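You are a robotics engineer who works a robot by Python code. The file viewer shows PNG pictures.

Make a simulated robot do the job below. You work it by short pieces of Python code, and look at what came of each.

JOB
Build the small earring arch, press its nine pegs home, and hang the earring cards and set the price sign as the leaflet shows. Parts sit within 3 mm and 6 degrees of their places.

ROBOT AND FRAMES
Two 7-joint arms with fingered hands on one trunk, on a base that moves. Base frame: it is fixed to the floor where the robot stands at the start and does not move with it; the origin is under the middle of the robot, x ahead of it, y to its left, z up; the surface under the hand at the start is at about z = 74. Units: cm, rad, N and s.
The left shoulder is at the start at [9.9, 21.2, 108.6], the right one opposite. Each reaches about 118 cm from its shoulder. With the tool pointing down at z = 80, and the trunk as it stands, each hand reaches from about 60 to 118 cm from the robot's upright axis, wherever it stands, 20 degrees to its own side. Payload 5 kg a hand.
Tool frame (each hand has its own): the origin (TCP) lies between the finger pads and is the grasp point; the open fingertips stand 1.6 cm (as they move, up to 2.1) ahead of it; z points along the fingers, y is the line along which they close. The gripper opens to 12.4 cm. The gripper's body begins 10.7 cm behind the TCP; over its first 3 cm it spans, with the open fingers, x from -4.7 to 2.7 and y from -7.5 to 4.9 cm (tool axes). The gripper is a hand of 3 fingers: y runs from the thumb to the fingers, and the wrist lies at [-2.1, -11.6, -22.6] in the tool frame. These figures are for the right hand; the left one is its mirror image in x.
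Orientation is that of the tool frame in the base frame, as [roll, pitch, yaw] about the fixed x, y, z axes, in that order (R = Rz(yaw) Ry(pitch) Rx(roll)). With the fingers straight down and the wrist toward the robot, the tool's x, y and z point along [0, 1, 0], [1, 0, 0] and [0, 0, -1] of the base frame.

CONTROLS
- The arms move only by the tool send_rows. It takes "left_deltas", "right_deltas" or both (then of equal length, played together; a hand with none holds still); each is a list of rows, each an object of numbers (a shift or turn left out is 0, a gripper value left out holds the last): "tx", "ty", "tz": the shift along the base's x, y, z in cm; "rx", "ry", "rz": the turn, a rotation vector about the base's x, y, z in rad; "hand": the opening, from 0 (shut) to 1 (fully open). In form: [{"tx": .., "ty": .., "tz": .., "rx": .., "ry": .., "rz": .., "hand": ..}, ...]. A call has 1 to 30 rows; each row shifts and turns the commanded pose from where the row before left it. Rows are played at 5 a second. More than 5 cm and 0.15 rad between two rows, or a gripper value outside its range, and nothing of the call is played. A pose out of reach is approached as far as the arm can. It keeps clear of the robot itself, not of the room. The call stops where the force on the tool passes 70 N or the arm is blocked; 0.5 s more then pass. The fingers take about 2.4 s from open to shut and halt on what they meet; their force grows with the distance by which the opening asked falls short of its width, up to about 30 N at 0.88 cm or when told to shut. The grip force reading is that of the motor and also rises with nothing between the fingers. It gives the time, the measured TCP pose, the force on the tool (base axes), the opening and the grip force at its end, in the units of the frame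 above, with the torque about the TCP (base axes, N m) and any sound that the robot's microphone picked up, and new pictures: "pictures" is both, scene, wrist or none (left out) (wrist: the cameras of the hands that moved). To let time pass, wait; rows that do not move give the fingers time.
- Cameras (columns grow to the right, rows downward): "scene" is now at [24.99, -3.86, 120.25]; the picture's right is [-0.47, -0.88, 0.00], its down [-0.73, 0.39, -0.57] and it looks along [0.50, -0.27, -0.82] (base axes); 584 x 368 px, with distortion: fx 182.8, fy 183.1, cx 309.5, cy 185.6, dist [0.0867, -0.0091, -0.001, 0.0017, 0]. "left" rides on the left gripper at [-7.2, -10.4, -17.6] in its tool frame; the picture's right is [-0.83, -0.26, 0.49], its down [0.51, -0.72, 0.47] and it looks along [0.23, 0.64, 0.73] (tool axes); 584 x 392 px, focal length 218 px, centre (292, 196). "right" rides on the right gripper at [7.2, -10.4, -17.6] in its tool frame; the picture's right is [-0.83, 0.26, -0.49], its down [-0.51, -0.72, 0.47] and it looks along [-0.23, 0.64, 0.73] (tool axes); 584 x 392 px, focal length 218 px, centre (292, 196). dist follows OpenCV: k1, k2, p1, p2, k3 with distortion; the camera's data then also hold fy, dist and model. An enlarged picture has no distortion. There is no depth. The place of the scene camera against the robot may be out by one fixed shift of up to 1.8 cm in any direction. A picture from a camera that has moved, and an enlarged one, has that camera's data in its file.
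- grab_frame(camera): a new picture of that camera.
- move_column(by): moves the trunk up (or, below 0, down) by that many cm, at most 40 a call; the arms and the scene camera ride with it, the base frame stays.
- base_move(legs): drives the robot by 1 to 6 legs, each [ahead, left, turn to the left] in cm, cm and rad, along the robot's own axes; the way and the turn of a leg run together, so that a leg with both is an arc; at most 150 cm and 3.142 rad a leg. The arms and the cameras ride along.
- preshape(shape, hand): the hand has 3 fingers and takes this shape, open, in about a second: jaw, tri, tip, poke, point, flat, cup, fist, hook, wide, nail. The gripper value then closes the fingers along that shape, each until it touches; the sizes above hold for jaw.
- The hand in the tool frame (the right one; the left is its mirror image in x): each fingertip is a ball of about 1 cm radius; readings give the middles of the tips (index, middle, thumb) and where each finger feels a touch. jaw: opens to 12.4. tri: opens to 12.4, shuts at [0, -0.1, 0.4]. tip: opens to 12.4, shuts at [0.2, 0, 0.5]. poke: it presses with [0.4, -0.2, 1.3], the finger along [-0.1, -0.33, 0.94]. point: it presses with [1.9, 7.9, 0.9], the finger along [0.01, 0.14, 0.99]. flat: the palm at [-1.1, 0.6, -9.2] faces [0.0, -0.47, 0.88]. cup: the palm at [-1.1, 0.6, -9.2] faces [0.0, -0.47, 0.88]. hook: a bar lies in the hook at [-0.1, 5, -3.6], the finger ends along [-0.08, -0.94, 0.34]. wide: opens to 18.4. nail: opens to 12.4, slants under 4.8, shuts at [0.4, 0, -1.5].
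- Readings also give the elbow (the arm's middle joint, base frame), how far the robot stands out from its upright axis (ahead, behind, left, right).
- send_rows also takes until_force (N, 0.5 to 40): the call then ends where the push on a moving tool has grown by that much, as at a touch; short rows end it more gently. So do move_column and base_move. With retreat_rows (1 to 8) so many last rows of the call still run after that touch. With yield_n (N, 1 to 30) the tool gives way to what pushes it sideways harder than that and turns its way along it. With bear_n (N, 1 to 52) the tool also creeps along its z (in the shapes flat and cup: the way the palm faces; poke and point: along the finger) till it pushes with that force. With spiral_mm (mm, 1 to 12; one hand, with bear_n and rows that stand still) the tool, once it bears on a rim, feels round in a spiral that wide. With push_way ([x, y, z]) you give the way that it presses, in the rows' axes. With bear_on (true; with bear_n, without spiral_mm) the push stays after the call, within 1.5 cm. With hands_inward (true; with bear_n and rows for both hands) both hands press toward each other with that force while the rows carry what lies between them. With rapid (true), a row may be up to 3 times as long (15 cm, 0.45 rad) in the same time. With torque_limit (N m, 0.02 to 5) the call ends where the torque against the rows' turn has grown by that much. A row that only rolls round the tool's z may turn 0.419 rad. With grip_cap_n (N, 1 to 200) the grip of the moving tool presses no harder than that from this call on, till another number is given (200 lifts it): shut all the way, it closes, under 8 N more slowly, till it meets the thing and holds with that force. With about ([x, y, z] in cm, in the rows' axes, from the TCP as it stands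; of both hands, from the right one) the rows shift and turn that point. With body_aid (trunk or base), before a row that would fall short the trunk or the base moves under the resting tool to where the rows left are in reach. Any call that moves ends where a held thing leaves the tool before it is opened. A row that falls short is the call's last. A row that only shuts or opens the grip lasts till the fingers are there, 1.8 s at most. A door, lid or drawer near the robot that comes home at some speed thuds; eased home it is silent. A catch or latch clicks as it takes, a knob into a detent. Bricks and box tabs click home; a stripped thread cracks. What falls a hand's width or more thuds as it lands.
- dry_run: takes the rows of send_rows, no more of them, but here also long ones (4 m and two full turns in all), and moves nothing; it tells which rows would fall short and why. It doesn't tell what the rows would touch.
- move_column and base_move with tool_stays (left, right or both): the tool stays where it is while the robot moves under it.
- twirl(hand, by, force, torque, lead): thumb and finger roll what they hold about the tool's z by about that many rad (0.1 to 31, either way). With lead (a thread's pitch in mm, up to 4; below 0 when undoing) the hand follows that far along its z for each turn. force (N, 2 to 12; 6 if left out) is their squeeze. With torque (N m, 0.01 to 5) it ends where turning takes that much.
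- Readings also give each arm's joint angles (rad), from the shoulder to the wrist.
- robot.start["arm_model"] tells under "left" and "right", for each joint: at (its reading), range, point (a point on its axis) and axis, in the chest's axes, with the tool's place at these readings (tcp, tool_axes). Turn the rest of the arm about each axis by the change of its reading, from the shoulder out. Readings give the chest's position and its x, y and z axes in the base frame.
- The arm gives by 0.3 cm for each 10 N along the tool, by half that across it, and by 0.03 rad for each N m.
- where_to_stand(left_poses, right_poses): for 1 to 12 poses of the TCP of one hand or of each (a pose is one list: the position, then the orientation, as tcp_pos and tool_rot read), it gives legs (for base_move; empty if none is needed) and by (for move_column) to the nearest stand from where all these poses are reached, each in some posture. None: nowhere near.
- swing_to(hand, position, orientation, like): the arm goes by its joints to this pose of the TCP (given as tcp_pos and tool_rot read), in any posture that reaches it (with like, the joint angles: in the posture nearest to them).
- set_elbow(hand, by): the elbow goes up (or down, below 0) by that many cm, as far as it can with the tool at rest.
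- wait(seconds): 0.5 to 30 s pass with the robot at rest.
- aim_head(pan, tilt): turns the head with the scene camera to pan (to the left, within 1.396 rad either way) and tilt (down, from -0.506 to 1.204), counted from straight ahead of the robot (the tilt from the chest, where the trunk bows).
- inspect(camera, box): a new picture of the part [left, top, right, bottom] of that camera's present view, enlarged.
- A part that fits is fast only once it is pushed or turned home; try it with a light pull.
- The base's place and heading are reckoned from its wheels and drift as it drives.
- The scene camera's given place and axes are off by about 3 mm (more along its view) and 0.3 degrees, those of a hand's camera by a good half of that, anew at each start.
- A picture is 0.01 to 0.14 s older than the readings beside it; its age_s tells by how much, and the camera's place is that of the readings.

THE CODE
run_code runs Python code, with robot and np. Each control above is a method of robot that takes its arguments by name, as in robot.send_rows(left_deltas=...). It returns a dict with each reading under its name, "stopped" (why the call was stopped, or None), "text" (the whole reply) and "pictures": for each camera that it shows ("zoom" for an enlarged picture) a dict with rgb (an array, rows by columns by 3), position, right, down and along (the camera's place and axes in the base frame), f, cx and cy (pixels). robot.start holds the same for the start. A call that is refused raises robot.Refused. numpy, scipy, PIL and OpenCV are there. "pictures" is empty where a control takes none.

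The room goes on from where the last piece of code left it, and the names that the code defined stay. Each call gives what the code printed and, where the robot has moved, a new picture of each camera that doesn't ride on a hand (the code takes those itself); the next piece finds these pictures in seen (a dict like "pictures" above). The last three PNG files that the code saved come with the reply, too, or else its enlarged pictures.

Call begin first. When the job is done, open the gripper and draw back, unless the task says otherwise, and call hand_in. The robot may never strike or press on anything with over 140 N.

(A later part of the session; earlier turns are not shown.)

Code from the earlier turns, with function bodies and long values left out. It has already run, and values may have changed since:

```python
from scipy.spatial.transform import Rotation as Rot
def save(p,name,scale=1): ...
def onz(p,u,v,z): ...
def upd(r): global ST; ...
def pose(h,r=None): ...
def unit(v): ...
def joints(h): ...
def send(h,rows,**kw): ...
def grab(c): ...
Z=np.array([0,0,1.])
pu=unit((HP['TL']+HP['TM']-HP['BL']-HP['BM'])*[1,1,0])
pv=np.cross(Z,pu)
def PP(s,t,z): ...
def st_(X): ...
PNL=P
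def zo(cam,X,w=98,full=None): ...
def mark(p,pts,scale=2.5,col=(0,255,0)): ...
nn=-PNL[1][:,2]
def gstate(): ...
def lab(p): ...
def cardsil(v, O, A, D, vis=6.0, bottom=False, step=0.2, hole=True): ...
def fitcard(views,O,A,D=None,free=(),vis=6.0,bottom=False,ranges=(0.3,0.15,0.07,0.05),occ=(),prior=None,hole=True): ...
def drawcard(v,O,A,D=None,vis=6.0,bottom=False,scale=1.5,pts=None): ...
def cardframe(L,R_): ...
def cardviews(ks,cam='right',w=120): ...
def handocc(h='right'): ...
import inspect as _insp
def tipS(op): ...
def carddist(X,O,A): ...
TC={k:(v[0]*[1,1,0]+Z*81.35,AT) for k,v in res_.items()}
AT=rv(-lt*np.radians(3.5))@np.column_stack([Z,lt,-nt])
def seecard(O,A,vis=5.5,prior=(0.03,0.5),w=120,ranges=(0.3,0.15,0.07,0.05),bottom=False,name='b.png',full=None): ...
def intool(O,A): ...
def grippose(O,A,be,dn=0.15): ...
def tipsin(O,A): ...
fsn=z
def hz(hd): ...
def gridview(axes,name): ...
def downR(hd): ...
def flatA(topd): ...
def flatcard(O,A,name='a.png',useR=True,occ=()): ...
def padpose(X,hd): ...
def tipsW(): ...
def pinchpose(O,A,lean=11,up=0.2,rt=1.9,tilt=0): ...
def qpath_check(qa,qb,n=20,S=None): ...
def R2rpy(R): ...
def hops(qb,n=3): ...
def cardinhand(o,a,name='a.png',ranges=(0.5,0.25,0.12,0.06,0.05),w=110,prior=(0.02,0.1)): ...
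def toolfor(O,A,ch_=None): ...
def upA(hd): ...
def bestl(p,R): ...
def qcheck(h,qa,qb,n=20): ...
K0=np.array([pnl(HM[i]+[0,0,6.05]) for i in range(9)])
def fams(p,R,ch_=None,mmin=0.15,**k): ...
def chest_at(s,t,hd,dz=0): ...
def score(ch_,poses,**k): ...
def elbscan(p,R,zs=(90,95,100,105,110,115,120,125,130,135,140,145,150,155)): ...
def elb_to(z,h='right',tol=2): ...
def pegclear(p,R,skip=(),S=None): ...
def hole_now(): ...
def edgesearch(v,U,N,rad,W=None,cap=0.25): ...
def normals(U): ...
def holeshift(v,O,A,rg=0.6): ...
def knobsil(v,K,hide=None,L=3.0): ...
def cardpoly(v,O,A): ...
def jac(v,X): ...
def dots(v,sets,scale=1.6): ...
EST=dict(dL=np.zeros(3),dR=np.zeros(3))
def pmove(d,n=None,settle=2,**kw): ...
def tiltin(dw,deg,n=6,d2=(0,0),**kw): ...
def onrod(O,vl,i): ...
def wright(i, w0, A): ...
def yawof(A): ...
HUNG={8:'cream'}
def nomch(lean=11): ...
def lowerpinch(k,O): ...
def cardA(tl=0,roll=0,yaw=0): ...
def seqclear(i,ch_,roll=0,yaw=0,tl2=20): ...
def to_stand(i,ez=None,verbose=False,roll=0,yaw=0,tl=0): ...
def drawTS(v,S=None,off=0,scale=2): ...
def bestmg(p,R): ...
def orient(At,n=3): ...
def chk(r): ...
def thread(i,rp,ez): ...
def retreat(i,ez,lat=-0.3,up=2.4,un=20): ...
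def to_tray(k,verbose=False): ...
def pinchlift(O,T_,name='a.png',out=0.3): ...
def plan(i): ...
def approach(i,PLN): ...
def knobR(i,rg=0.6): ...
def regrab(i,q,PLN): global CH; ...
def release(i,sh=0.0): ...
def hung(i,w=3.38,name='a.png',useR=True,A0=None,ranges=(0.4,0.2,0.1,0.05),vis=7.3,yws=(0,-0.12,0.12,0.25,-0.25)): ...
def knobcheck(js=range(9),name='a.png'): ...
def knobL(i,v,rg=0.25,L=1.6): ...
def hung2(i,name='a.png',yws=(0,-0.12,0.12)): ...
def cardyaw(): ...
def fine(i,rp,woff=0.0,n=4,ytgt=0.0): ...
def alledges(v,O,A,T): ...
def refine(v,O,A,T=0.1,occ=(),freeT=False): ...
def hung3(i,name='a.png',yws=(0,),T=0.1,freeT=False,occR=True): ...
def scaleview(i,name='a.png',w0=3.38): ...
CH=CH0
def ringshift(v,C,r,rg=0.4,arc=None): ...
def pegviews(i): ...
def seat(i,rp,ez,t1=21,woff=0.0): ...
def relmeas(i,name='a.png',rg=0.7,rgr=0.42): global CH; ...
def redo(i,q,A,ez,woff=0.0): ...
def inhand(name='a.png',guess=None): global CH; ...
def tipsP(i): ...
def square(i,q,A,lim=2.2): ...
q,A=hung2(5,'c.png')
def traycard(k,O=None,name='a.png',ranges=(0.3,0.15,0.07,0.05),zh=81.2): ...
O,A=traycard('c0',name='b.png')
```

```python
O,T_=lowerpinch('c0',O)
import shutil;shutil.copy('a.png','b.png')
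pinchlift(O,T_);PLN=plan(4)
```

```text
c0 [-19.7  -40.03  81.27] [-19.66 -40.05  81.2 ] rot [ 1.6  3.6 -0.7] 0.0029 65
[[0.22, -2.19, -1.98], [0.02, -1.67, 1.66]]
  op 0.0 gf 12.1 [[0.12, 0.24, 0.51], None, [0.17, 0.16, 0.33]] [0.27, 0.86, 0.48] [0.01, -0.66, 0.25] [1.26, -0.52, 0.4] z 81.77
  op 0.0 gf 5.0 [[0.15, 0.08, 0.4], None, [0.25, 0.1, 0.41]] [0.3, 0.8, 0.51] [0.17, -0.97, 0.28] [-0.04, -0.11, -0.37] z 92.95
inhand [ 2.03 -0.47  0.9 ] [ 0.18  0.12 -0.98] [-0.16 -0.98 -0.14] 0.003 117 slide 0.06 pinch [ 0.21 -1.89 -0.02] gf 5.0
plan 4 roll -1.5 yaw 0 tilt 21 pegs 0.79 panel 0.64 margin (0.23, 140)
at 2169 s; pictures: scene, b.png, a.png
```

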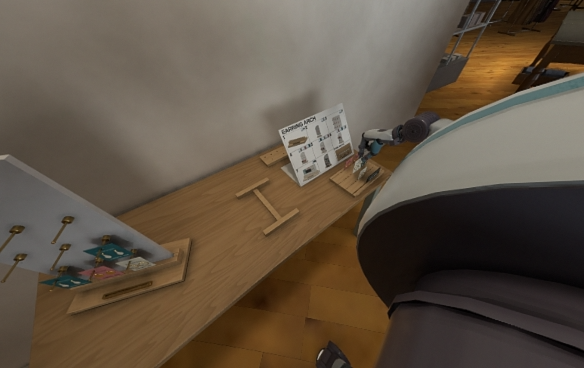

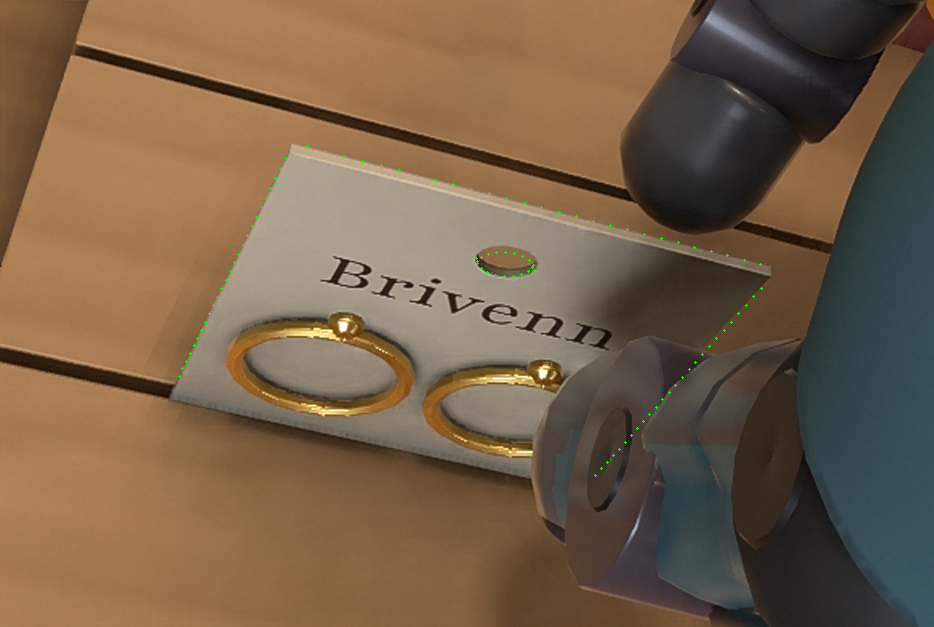

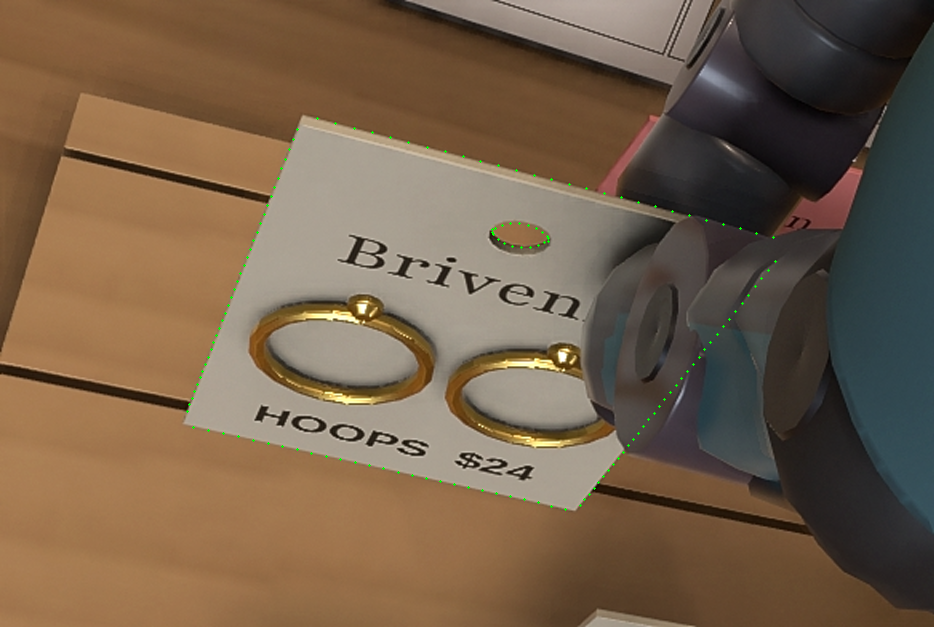

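```python
rp=approach(4,PLN)
```

```text
elbow [11.32, -60.31, 138.24] [ 2.19  1.15 -2.5   2.11  0.35 -0.7   1.86]
elbow [28.83, -41.72, 143.35] [ 2.14  0.61 -2.2   2.36  0.67 -1.44  2.4 ]
elbow [35.0, -17.36, 142.83] [ 2.09  0.08 -2.07  2.04  1.04 -1.66  2.72]
elbow [32.87, -4.9, 144.0] [ 2.12 -0.18 -2.15  1.66  1.21 -1.64  2.73]
  op 0.0 gf 6.3 [[0.26, 0.24, 0.51], None, [0.23, -0.02, 0.34]] [0.31, 0.76, 0.59] [0.11, -0.8, 0.31] None z 100.39
rel [-0.1  -0.14  4.43] res 0.020 L 0.38/0.27 R 0.38/0.26 K 0.47/0.40 KL 0.46 full [-0.14  0.34  0.06] 
rel [-0.03  0.01  1.36] res 0.008 L 0.48/0.37 R 0.35/0.25 K 0.44/0.39 KL 0.00 full [ 0.01  0.   -0.02] 
  op 0.0 gf 5.2 [[0.2, 0.12, 0.42], None, [0.21, -0.04, 0.43]] [0.27, 0.8, 0.6] [0.08, -0.91, 0.28] [0.01, -0.14, 0.05] z 100.47
[ 1.91 -0.02 -1.94  1.64  0.94 -1.82  2.55] (0.66, 3.49)
at 2198 s; pictures: scene, a.png
```

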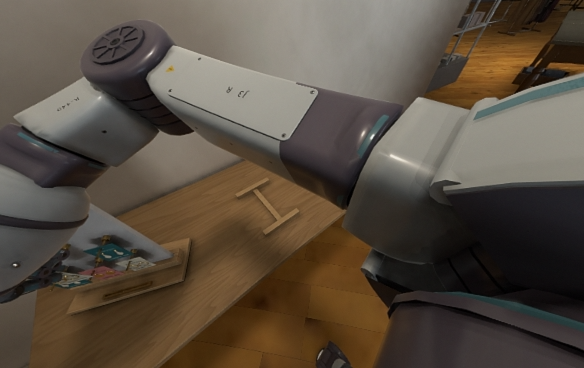

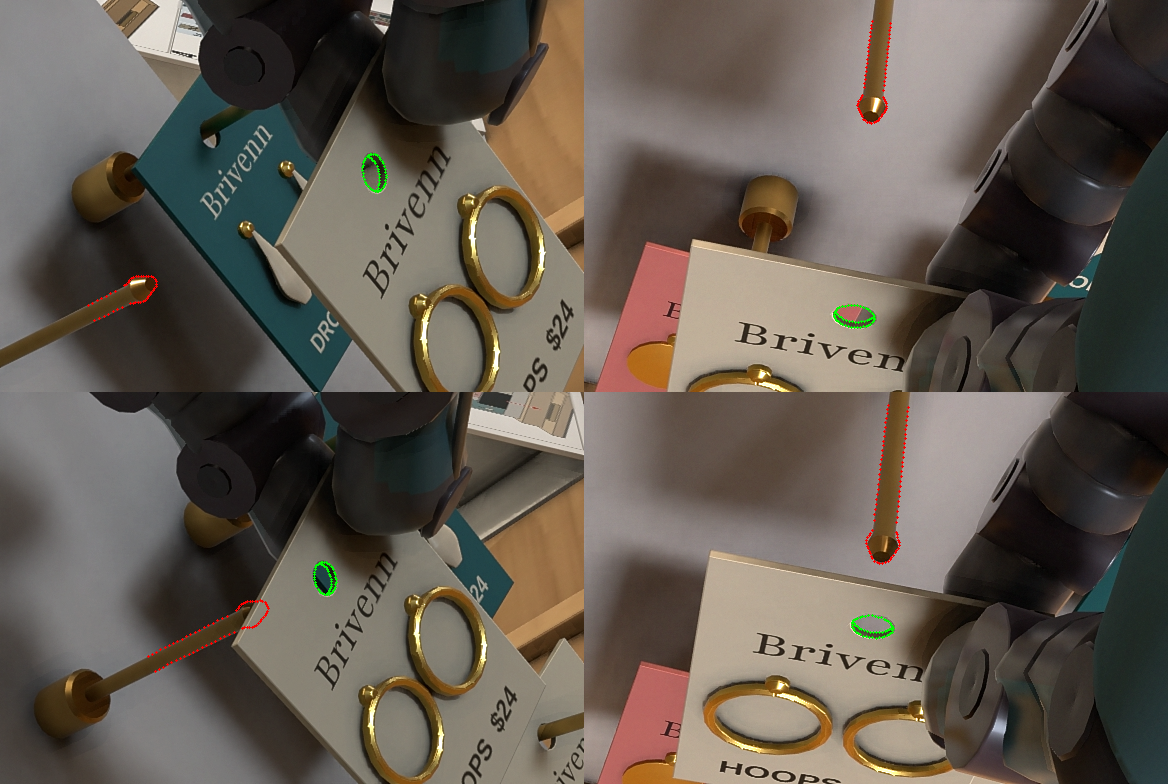

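```python
def seat(i,rp,ez,t1=21,woff=0.0):
    global CH
    yw,t0=cardyaw();dt=(t1-t0)/2
    if np.hypot(rp[0],rp[1])>0.08: chk(pmove([-rp[0]*0.9,-rp[1]*0.9,0],n=1,settle=0));rp=rp*[0,0,1]
    chk(tiltin(-1.55-rp[2],dt,n=6,d2=(-rp[0],-rp[1]),until_force=2.5));elb_to(ez,tol=2);rp=relmeas(i,None,rg=0.35)
    if np.hypot(rp[0],rp[1])>0.08: chk(pmove([-rp[0]*0.9,-rp[1]*0.9,0],n=1,settle=0));rp=rp*[0,0,1]
    chk(tiltin(-2.25-rp[2],dt,n=6,d2=(-rp[0],-rp[1]),until_force=2.5));print(joints('right'));elb_to(ez,tol=2)
    send('right',[{}]);old=CH;inhand('b.png',guess=CH);CH=(old[0],CH[1]);print('yaw,tilt',cardyaw());rp=relmeas(i,None,rg=0.35)
    return fine(i,rp,woff=woff,ytgt=1.0)
rp=thread(4,rp,142)
rp=seat(4,rp,141,t1=PLN[2])
```

```text
elbow [34.38, -8.9, 141.42] [ 2.06 -0.09 -2.1   1.64  1.11 -1.67  2.65]
rel [-0.   -0.01  1.38] res 0.015 L 0.48/0.36 R 0.36/0.27 K 0.43/0.39 KL 0.00 full [-0.03 -0.    0.03] 
rel [0.06 0.02 0.92] res 0.000 L 0.42/0.30 R 0.37/0.27 K 0.44/0.39 KL 0.00 lat [-0.05 -0.01  0.07] 
rel [-0.15  0.03  0.44] res 0.000 L 0.43/0.29 R 0.37/0.26 K 0.46/0.42 KL 0.00 lat [-0.03 -0.06  0.06] 
rel [0.08 0.02 0.29] res 0.000 L 0.44/0.29 R 0.39/0.28 K 0.46/0.45 KL 0.00 lat [ 0.12  0.02 -0.16] 
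rel [-0.06 -0.06 -0.13] res 0.000 L 0.45/0.35 R 0.45/0.38 K 0.43/0.42 KL 0.00 lat [-0.05  0.05  0.04] 
  op 0.0 gf 4.9 [[0.19, 0.14, 0.42], None, [0.18, -0.01, 0.42]] [0.26, 0.84, 0.52] [0.09, -0.89, 0.31] [-0.08, -0.22, -0.37] z 100.48
rel [ 0.02  0.05 -0.81] res 0.012 L 0.39/0.31 R 0.36/0.29 K 0.40/0.34 KL 0.00 full [-0.05 -0.19  0.13] 
[ 1.96 -0.01 -2.    1.62  0.98 -1.75  2.56]
elbow [34.28, -8.11, 140.95] [ 2.06 -0.11 -2.15  1.62  1.03 -1.72  2.66]
rel [-0.01 -0.15 -1.54] res 0.000 L 0.37/0.29 R 0.35/0.29 K 0.42/0.37 KL 0.42 full [ 0.13 -0.06 -0.11] 
[ 1.92 -0.08 -2.07  1.59  0.79 -1.92  2.59]
elbow [33.41, -5.3, 140.66] [ 2.05 -0.17 -2.22  1.6   0.98 -1.78  2.7 ]
inhand [ 2.07 -0.47  1.2 ] [ 0.32  0.05 -0.94] [-0.18 -0.98 -0.12] 0.0039 85 slide 0.03 pinch [ 0.14 -2.07 -0.01] gf 5.4
Traceback (most recent call last):
  File "code379", line 11, in <module>
    rp=seat(4,rp,141,t1=PLN[2])
  File "code379", line 8, in seat
    send('right',[{}]);old=CH;inhand('b.png',guess=CH);CH=(old[0],CH[1]);print('yaw,tilt',cardyaw());rp=relmeas(i,None,rg=0.35)
                              ~~~~~~^^^^^^^^^^^^^^^^^^
RuntimeError: weak in-hand fit
at 2212 s; pictures: scene, a.png, b.png
```

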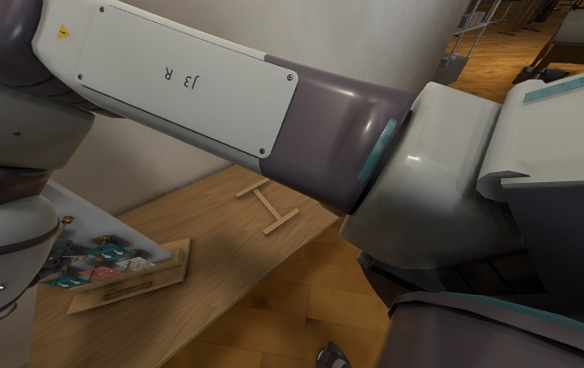

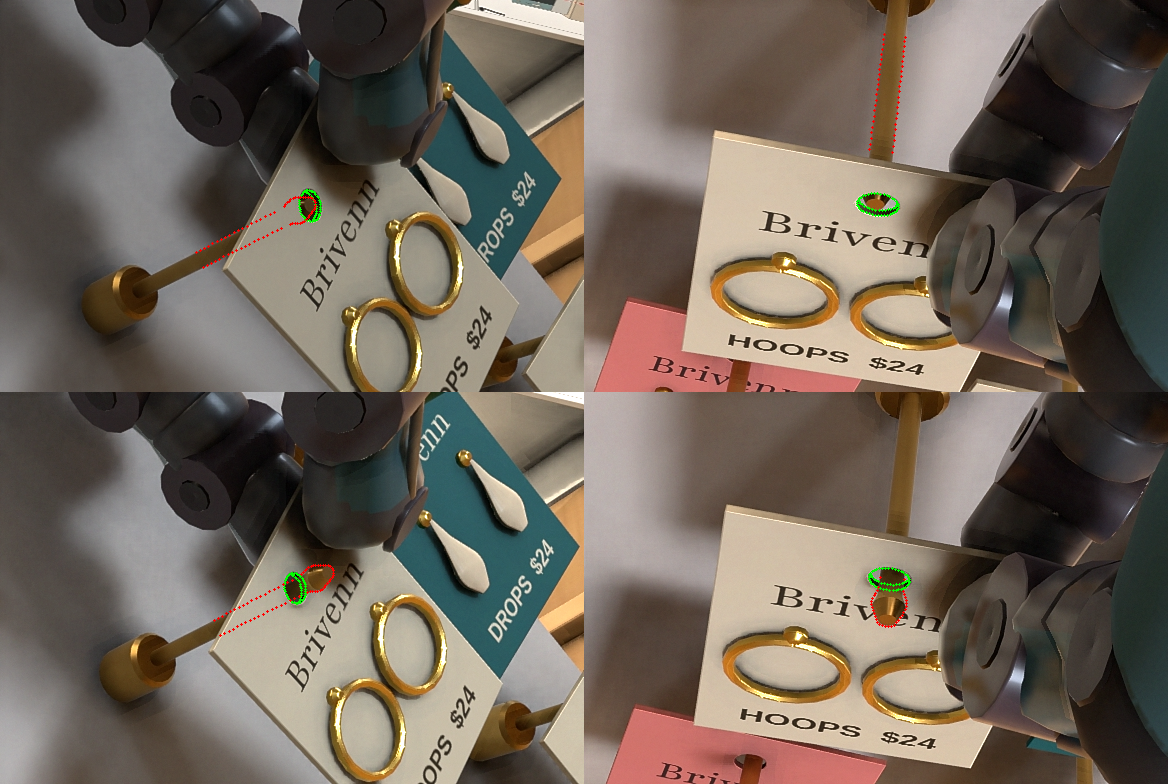

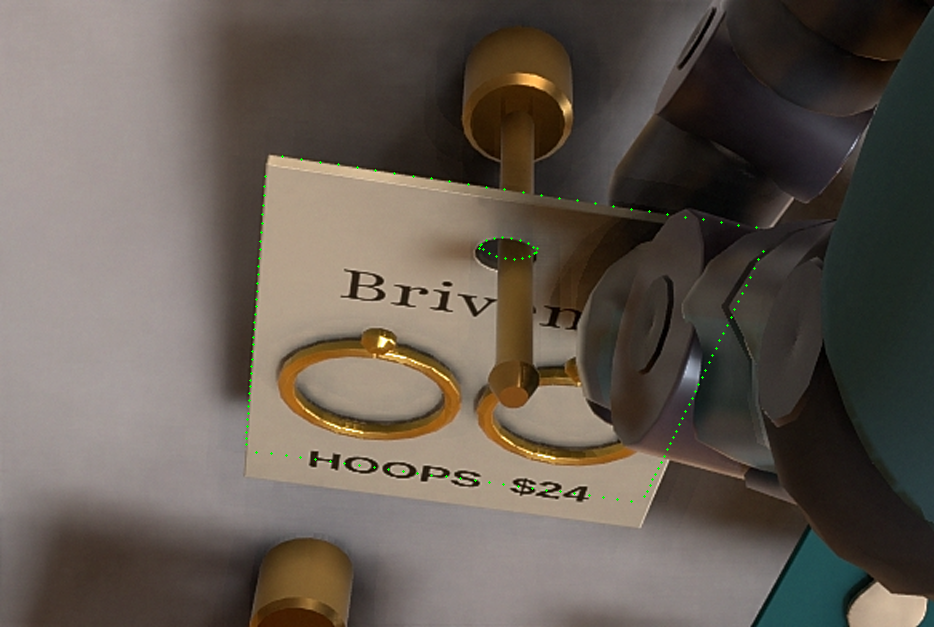

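```python
print(cardyaw());rp=relmeas(4,'a.png',rg=0.45)
rp=fine(4,rp,ytgt=1.0);q,A=release(4)
```

```text
(-3.017705293758445, 22.926313950740646)
rel [-0.05  0.11 -2.33] res 0.005 L 0.36/0.29 R 0.34/0.26 K 0.38/0.32 KL 0.44 full [-0.03  0.03  0.01] 
yaw now (1.115937549718291, 22.75760914058971)
rel [ 0.06 -0.12 -2.45] res 0.030 L 0.38/0.31 R 0.34/0.28 K 0.39/0.36 KL 0.44 full [ 0.11 -0.03 -0.08] 
rel [ 0.04  0.03 -2.66] res 0.001 L 0.36/0.31 R 0.35/0.28 K 0.40/0.34 KL 0.46 full [-0.06 -0.15  0.07] 
rel [-0.01  0.04 -2.77] res 0.003 L 0.36/0.31 R 0.34/0.29 K 0.40/0.35 KL 0.46 full [ 0.02 -0.01 -0.01] 
[ 1.9  -0.04 -2.04  1.64  0.71 -1.9   2.53] (0.81, 0.47) w 3.28 aim 3.26
card 4 up -0.23 left -0.05 w 3.19 yaw 0.0 pitch 0.4 roll 2.2 0.0035 123
two views: [-0.13  0.1   3.4 ] res 0.011 left only [-0.18  0.02  3.33] yaw L 0.0 R -0.4 97 knobs 0.46 0.41
tips [[1.34, -2.1, -1.61], [-0.24, -2.01, 1.41]]
at 2222 s; pictures: scene, a.png, c.png, b.png
```

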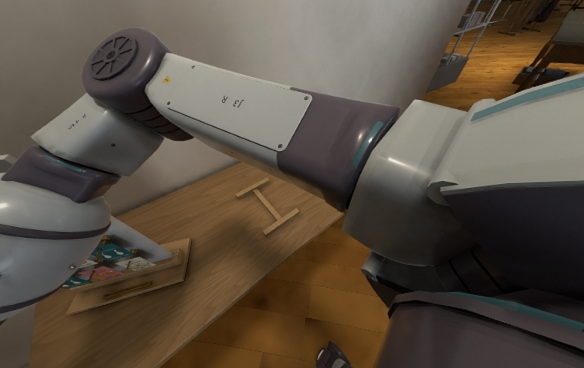

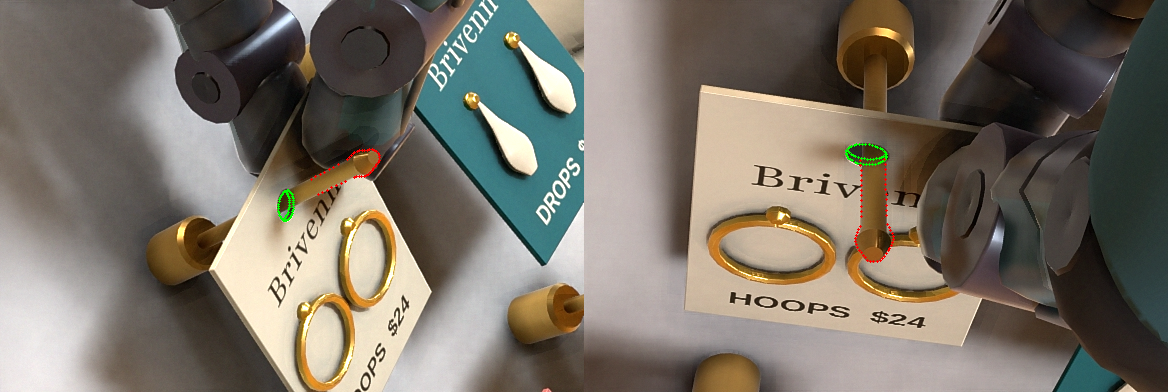

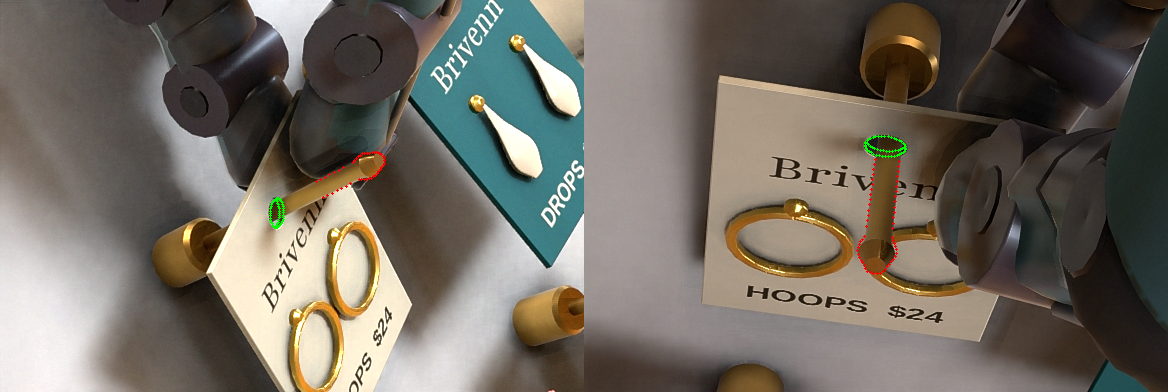

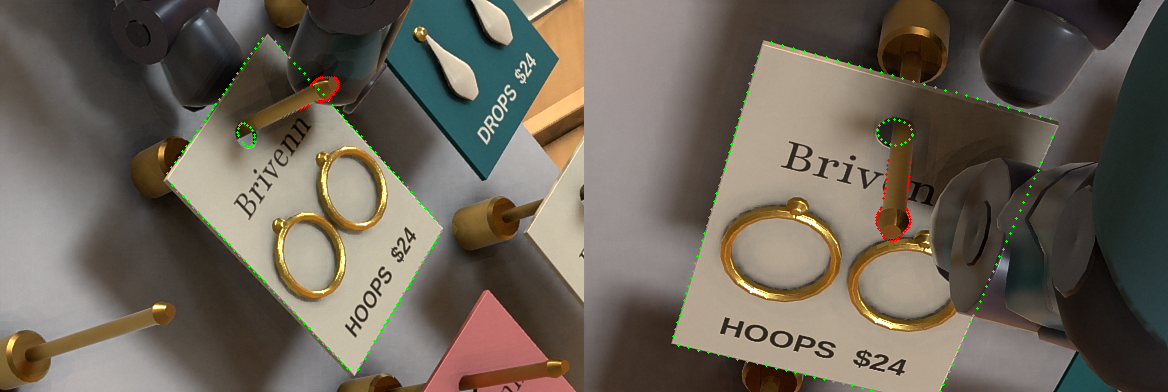

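```python
retreat(4,141,lat=0,up=2.0,un=17);HUNG[4]='cream';upd(robot.wait(seconds=0.5));q,A=hung2(4,'c.png')
TC['c1']=(TC['c1'][0]-pu*0.6,AT);TC['t2']=(TC['t2'][0]-pu*0.5,AT)
to_tray('p1');O,A=traycard('p1',name='b.png');O,T_=lowerpinch('p1',O)
```

```text
[(0.79, 0.47), (1.02, 0.57), (1.01, 2.43), (3.47, 8.26)]
every row is in reach
elbow [34.54, -9.07, 139.83] [ 2.03 -0.09 -2.14  1.66  0.86 -1.82  2.62]
elbow [34.48, -8.95, 140.94] [ 2.04 -0.09 -2.01  1.71  1.07 -1.72  2.64]
[ 2.04 -0.09 -2.01  1.71  1.07 -1.72  2.64]
card 4 up -0.21 left -0.07 w 3.25 yaw 0.1 pitch 0.3 roll 2.3 0.0031 129
two views: [-0.15  0.08  3.37] res 0.006 left only [-0.18  0.02  3.32] yaw L 0.1 R -0.2 115 knobs 0.46 0.42
elbow [-0.75, -56.7, 106.15] [ 0.48  0.95 -0.36  2.11  0.55 -1.19  0.89]
[-0.5   1.03  0.67  1.54  1.4  -0.6  -0.06]
p1 [ -9.9  -47.16  81.16] [ -9.92 -47.16  81.2 ] rot [ 1.6 -0.3  0.2] 0.003 84
p1 [ -9.92 -47.13  81.35] [ -9.83 -47.17  81.2 ] rot [ 1.9 -0.6  0.1] 0.0029 75
[[0.11, -2.18, -1.78], [0.07, -1.82, 2.05]]
at 2255 s; pictures: scene, c.png, b.png, a.png
```

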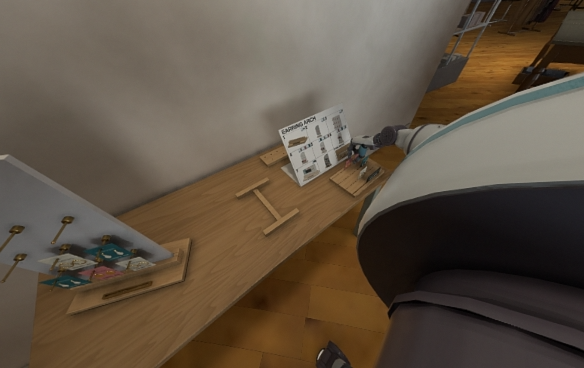

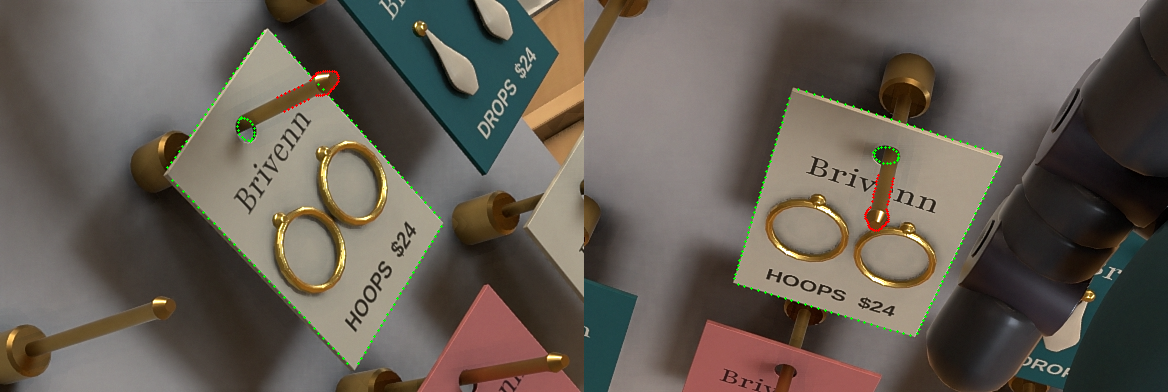

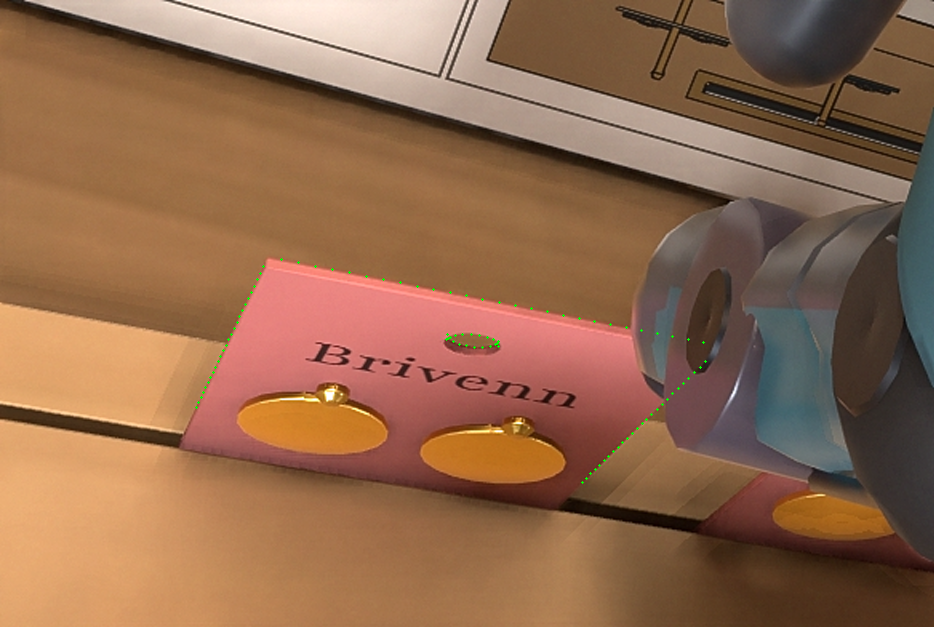

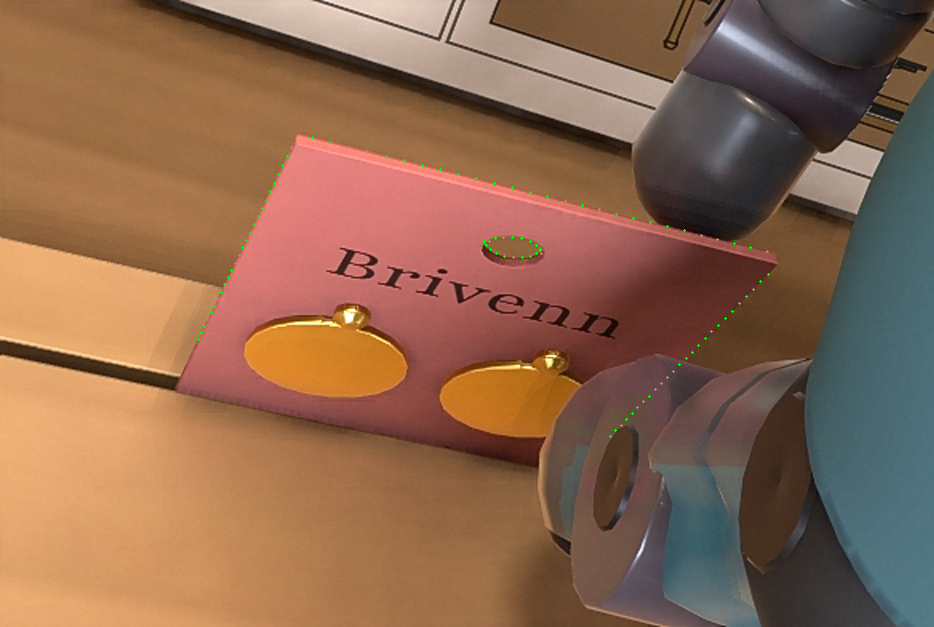

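```python
Xc=onz(fsn,637/2,283/2,76.2);Xd=onz(fsn,912/2,410/2,76.2);print(st_(Xc),st_(Xd))
vs=zo('scene',PP(-16,-40,76),w=80)
pts_=[onz(fsn,u/2,v_/2,76.2) for u,v_ in [(627,276),(655,289),(742,329),(832,370),(912,408)]]
save(mark(vs,pts_,2),'a.png');save(mark(fsn,pts_,2),'b.png')
```

```text
[ -8.19 -34.44  76.2 ] [-22.79 -35.04  76.2 ]
at 2255 s; pictures: a.png, b.png
```

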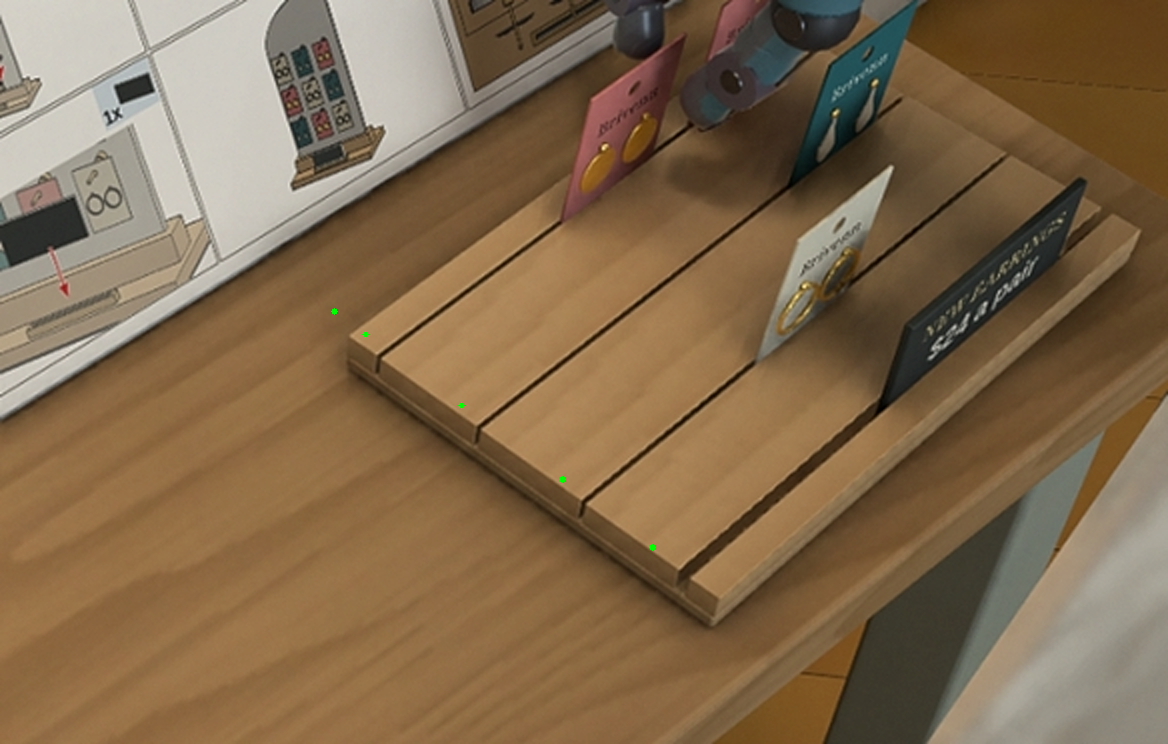

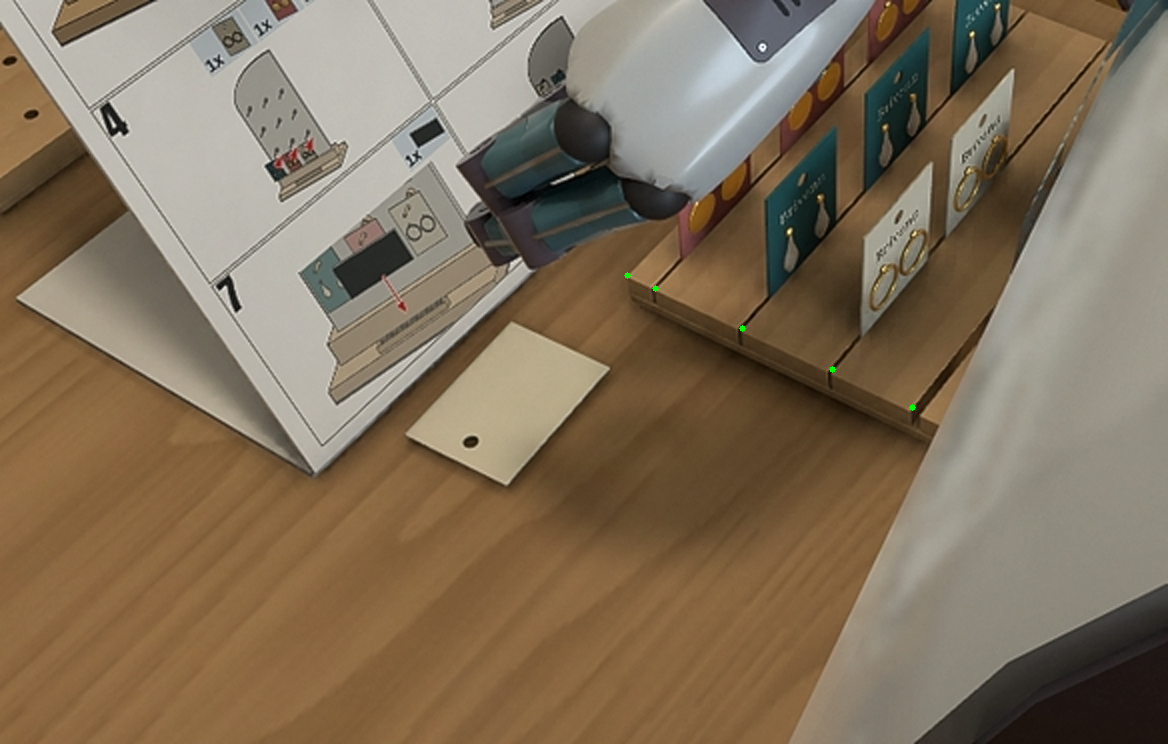

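```python
print(O, st_(O), T_)
pinchlift(O,T_,out=0.2); PLN=plan(3)
```

```text
[ 31.51 -74.37  81.27] [ -9.88 -47.15  81.27] [ 0.09 -2.    0.13]
  op 0.03 gf 10.4 [[0.26, 0.26, 0.51], None, [0.26, 0.09, 0.43]] [0.38, 0.88, 0.47] [0.03, -0.8, 0.3] [1.05, -0.13, 0.11] z 81.63
  op 0.03 gf 5.5 [[0.23, 0.1, 0.39], None, [0.2, 0.0, 0.38]] [0.41, 0.85, 0.49] [0.03, -0.92, 0.32] [-0.18, 0.22, -0.13] z 92.91
inhand [ 2.12 -0.48  0.81] [ 0.17  0.09 -0.98] [-0.2  -0.97 -0.12] 0.0032 114 slide -0.00 pinch [ 0.11 -1.99  0.  ] gf 5.5
plan 3 roll -4.5 yaw 0 tilt 18 pegs 0.81 panel 0.49 margin (0.19, 133)
at 2261 s; pictures: scene, a.png
```

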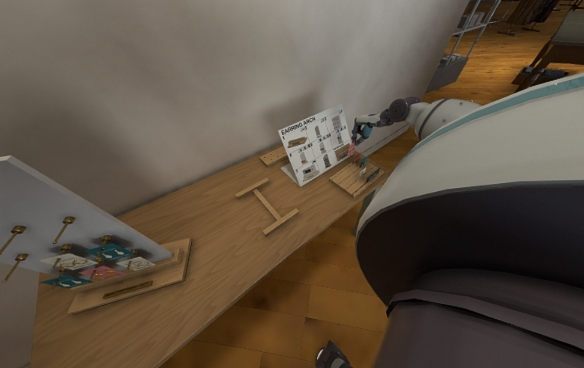

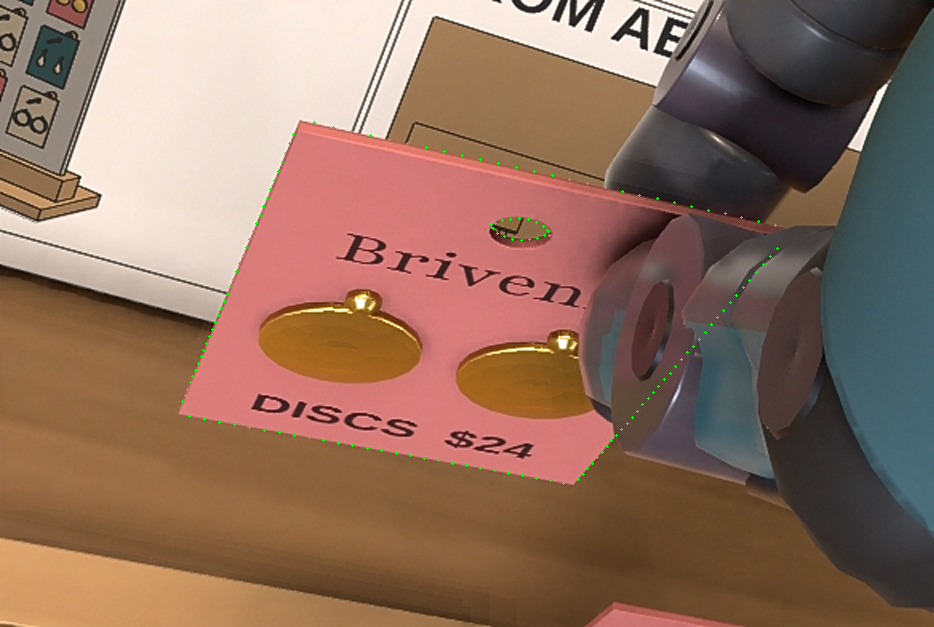

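```python
rp=approach(3,PLN)
```

```text
elbow [11.69, -60.56, 137.37] [ 2.21  1.16 -2.47  2.13  0.42 -0.75  1.83]
elbow [28.77, -44.54, 135.8] [ 1.97  0.69 -1.96  2.35  0.7  -1.58  2.25]
elbow [36.01, -19.19, 135.37] [ 1.94  0.13 -1.92  2.    1.   -1.85  2.59]
elbow [32.85, -1.24, 136.71] [ 1.97 -0.25 -2.    1.36  1.13 -1.76  2.51]
  op 0.03 gf 5.2 [[0.2, 0.02, 0.38], None, [0.19, -0.14, 0.36]] [0.44, 0.69, 0.5] [0.0, -0.92, 0.34] None z 100.2
rel [ 0.03 -0.21  4.41] res 0.006 L 0.40/0.34 R 0.39/0.30 K 0.47/0.40 KL 0.43 full [ 0.03 -0.08 -0.  ] 
rel [0.02 0.06 1.43] res 0.003 L 0.40/0.30 R 0.43/0.34 K 0.44/0.38 KL 0.00 full [-0.17  0.08  0.19] 
  op 0.03 gf 5.4 [[0.17, 0.05, 0.33], None, [0.22, -0.01, 0.39]] [0.41, 0.79, 0.37] [0.09, -0.95, 0.25] [-0.31, -0.02, -0.13] z 100.46
[ 1.75 -0.14 -1.74  1.32  0.76 -1.92  2.29] (0.81, 3.59)
at 2290 s; pictures: scene, a.png
```

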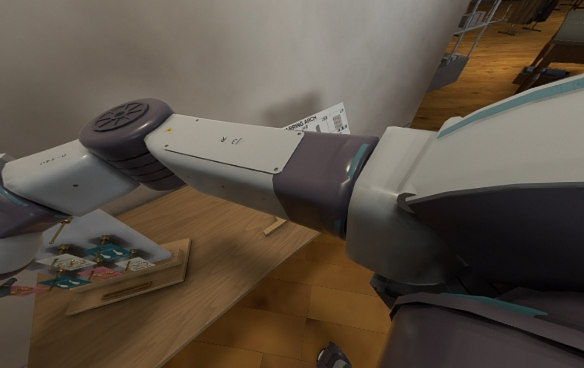

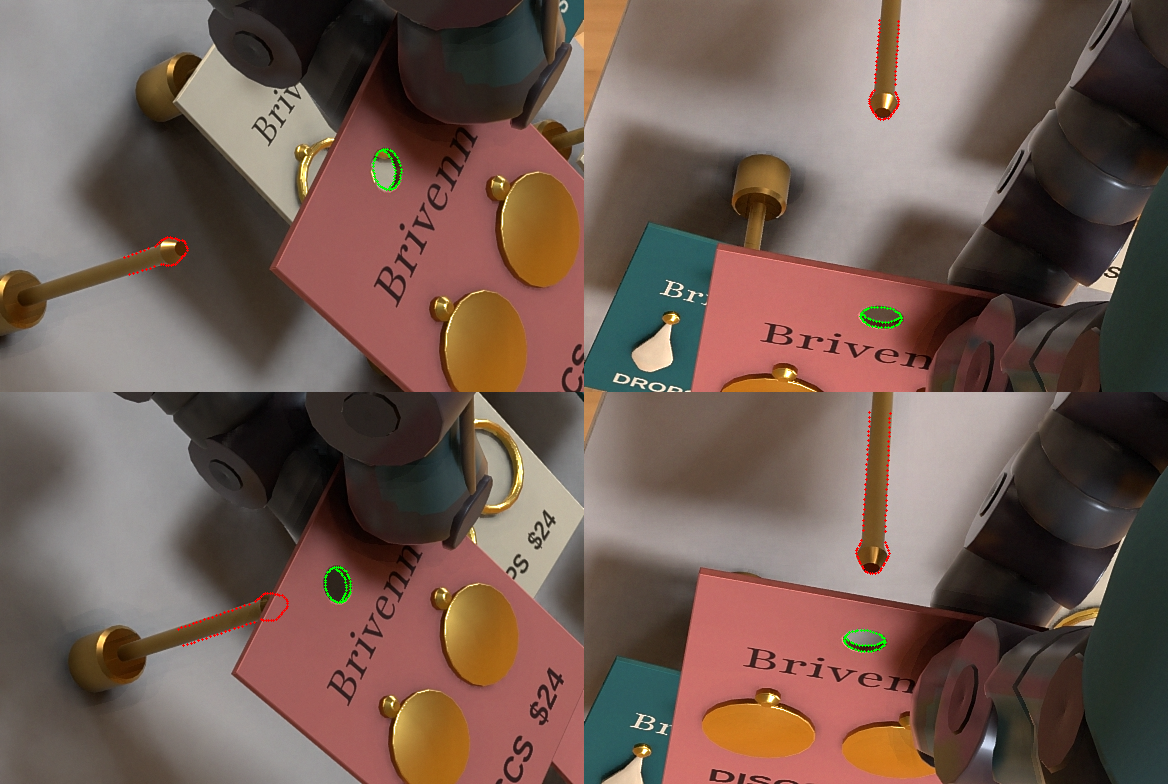

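```python
rp=thread(3,rp,PLN[3]+2)
```

```text
elbow [33.74, -4.23, 134.42] [ 1.92 -0.19 -1.95  1.32  1.03 -1.77  2.42]
rel [0.02 0.04 1.39] res 0.007 L 0.41/0.29 R 0.43/0.34 K 0.46/0.41 KL 0.00 full [-0.09  0.04  0.1 ] 
rel [0.02 0.03 0.97] res 0.000 L 0.39/0.28 R 0.42/0.34 K 0.45/0.42 KL 0.00 full [-0.02  0.06 -0.  ] 
rel [ 0.01 -0.03  0.37] res 0.000 L 0.43/0.31 R 0.44/0.34 K 0.48/0.45 KL 0.00 lat [-0.03  0.08  0.  ] 
rel [ 0.02 -0.05 -0.15] res 0.000 L 0.47/0.39 R 0.43/0.37 K 0.48/0.47 KL 0.00 lat [ 0.04 -0.2   0.04] 
  op 0.0 gf 5.6 [[0.2, 0.1, 0.44], None, [0.12, 0.03, 0.35]] [0.33, 0.84, 0.42] [0.1, -0.86, 0.26] [-0.39, -0.01, 0.23] z 100.39
rel [-0.05  0.03 -0.87] res 0.002 L 0.36/0.30 R 0.38/0.35 K 0.41/0.32 KL 0.00 full [ 0.05 -0.01 -0.07] 
[ 1.75 -0.12 -1.74  1.31  0.75 -1.89  2.27]
at 2297 s; pictures: scene, a.png
```

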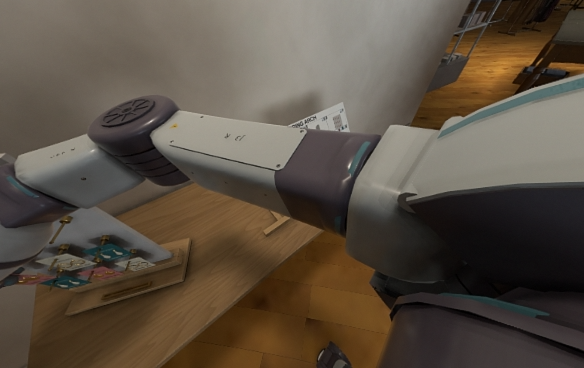

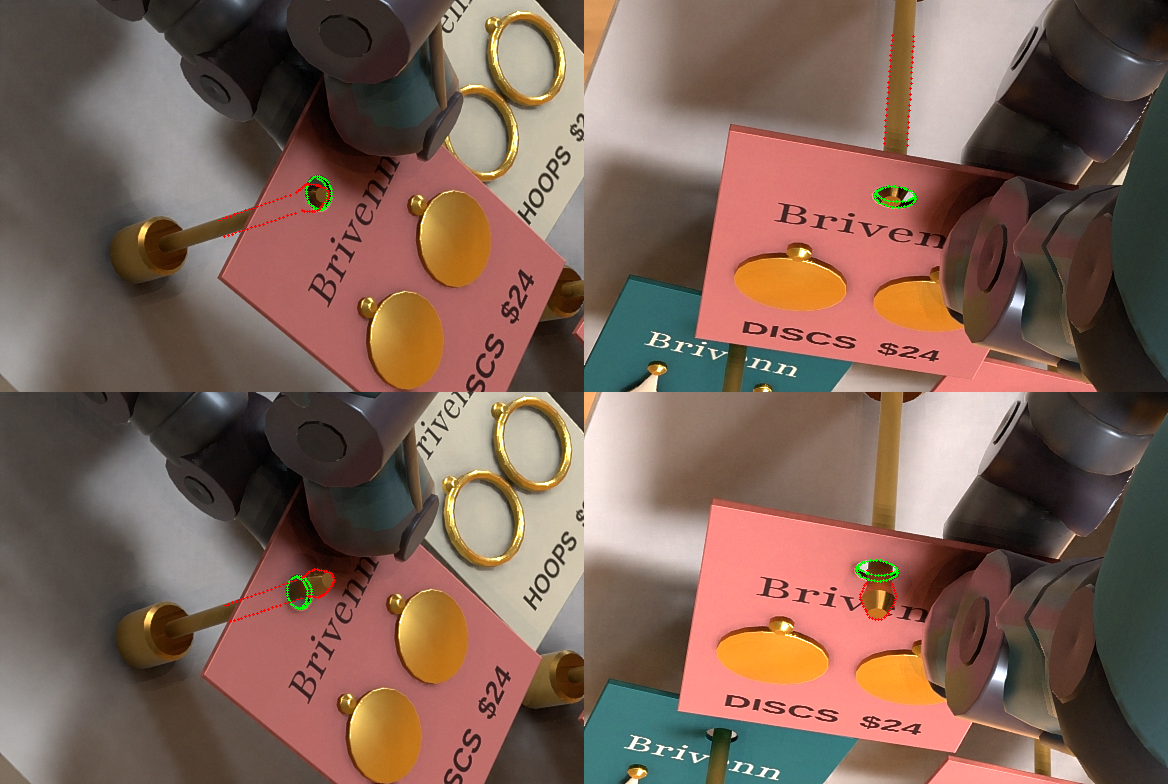

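```python
rp=seat(3,rp,PLN[3]+1,t1=PLN[2])
```

```text
elbow [34.28, -4.18, 133.71] [ 1.91 -0.18 -1.98  1.3   0.94 -1.8   2.41]
rel [ 0.12  0.04 -1.47] res 0.008 L 0.36/0.34 R 0.37/0.31 K 0.40/0.37 KL 0.41 full [ 0.06 -0.08 -0.04] 
[ 1.78 -0.17 -1.87  1.29  0.69 -1.93  2.34]
elbow [33.35, -2.95, 133.74] [ 1.91 -0.22 -2.04  1.29  0.9  -1.82  2.45]
inhand [ 2.01 -0.5   1.3 ] [ 0.32  0.1  -0.94] [-0.18 -0.97 -0.16] 0.0038 109 slide -0.07 pinch [ 0.22 -2.01  0.02] gf 6.2
yaw,tilt (-4.699473636547178, 15.740873371105929)
rel [-0.07 -0.01 -2.34] res 0.011 L 0.38/0.29 R 0.35/0.29 K 0.35/0.33 KL 0.40 full [-0.09  0.1   0.04] 
yaw now (0.8392641553432049, 15.791665030792624)
rel [ 0.06  0.05 -2.33] res 0.004 L 0.38/0.34 R 0.37/0.28 K 0.40/0.34 KL 0.39 full [-0.05  0.06  0.02] 
rel [-0.08 -0.01 -2.74] res 0.018 L 0.39/0.30 R 0.36/0.27 K 0.41/0.34 KL 0.42 full [ 0.06 -0.05 -0.03] 
[ 1.82 -0.13 -1.92  1.36  0.69 -1.85  2.33] (0.89, 0.04) w 3.31 aim 3.30
at 2307 s; pictures: scene, b.png, c.png
```

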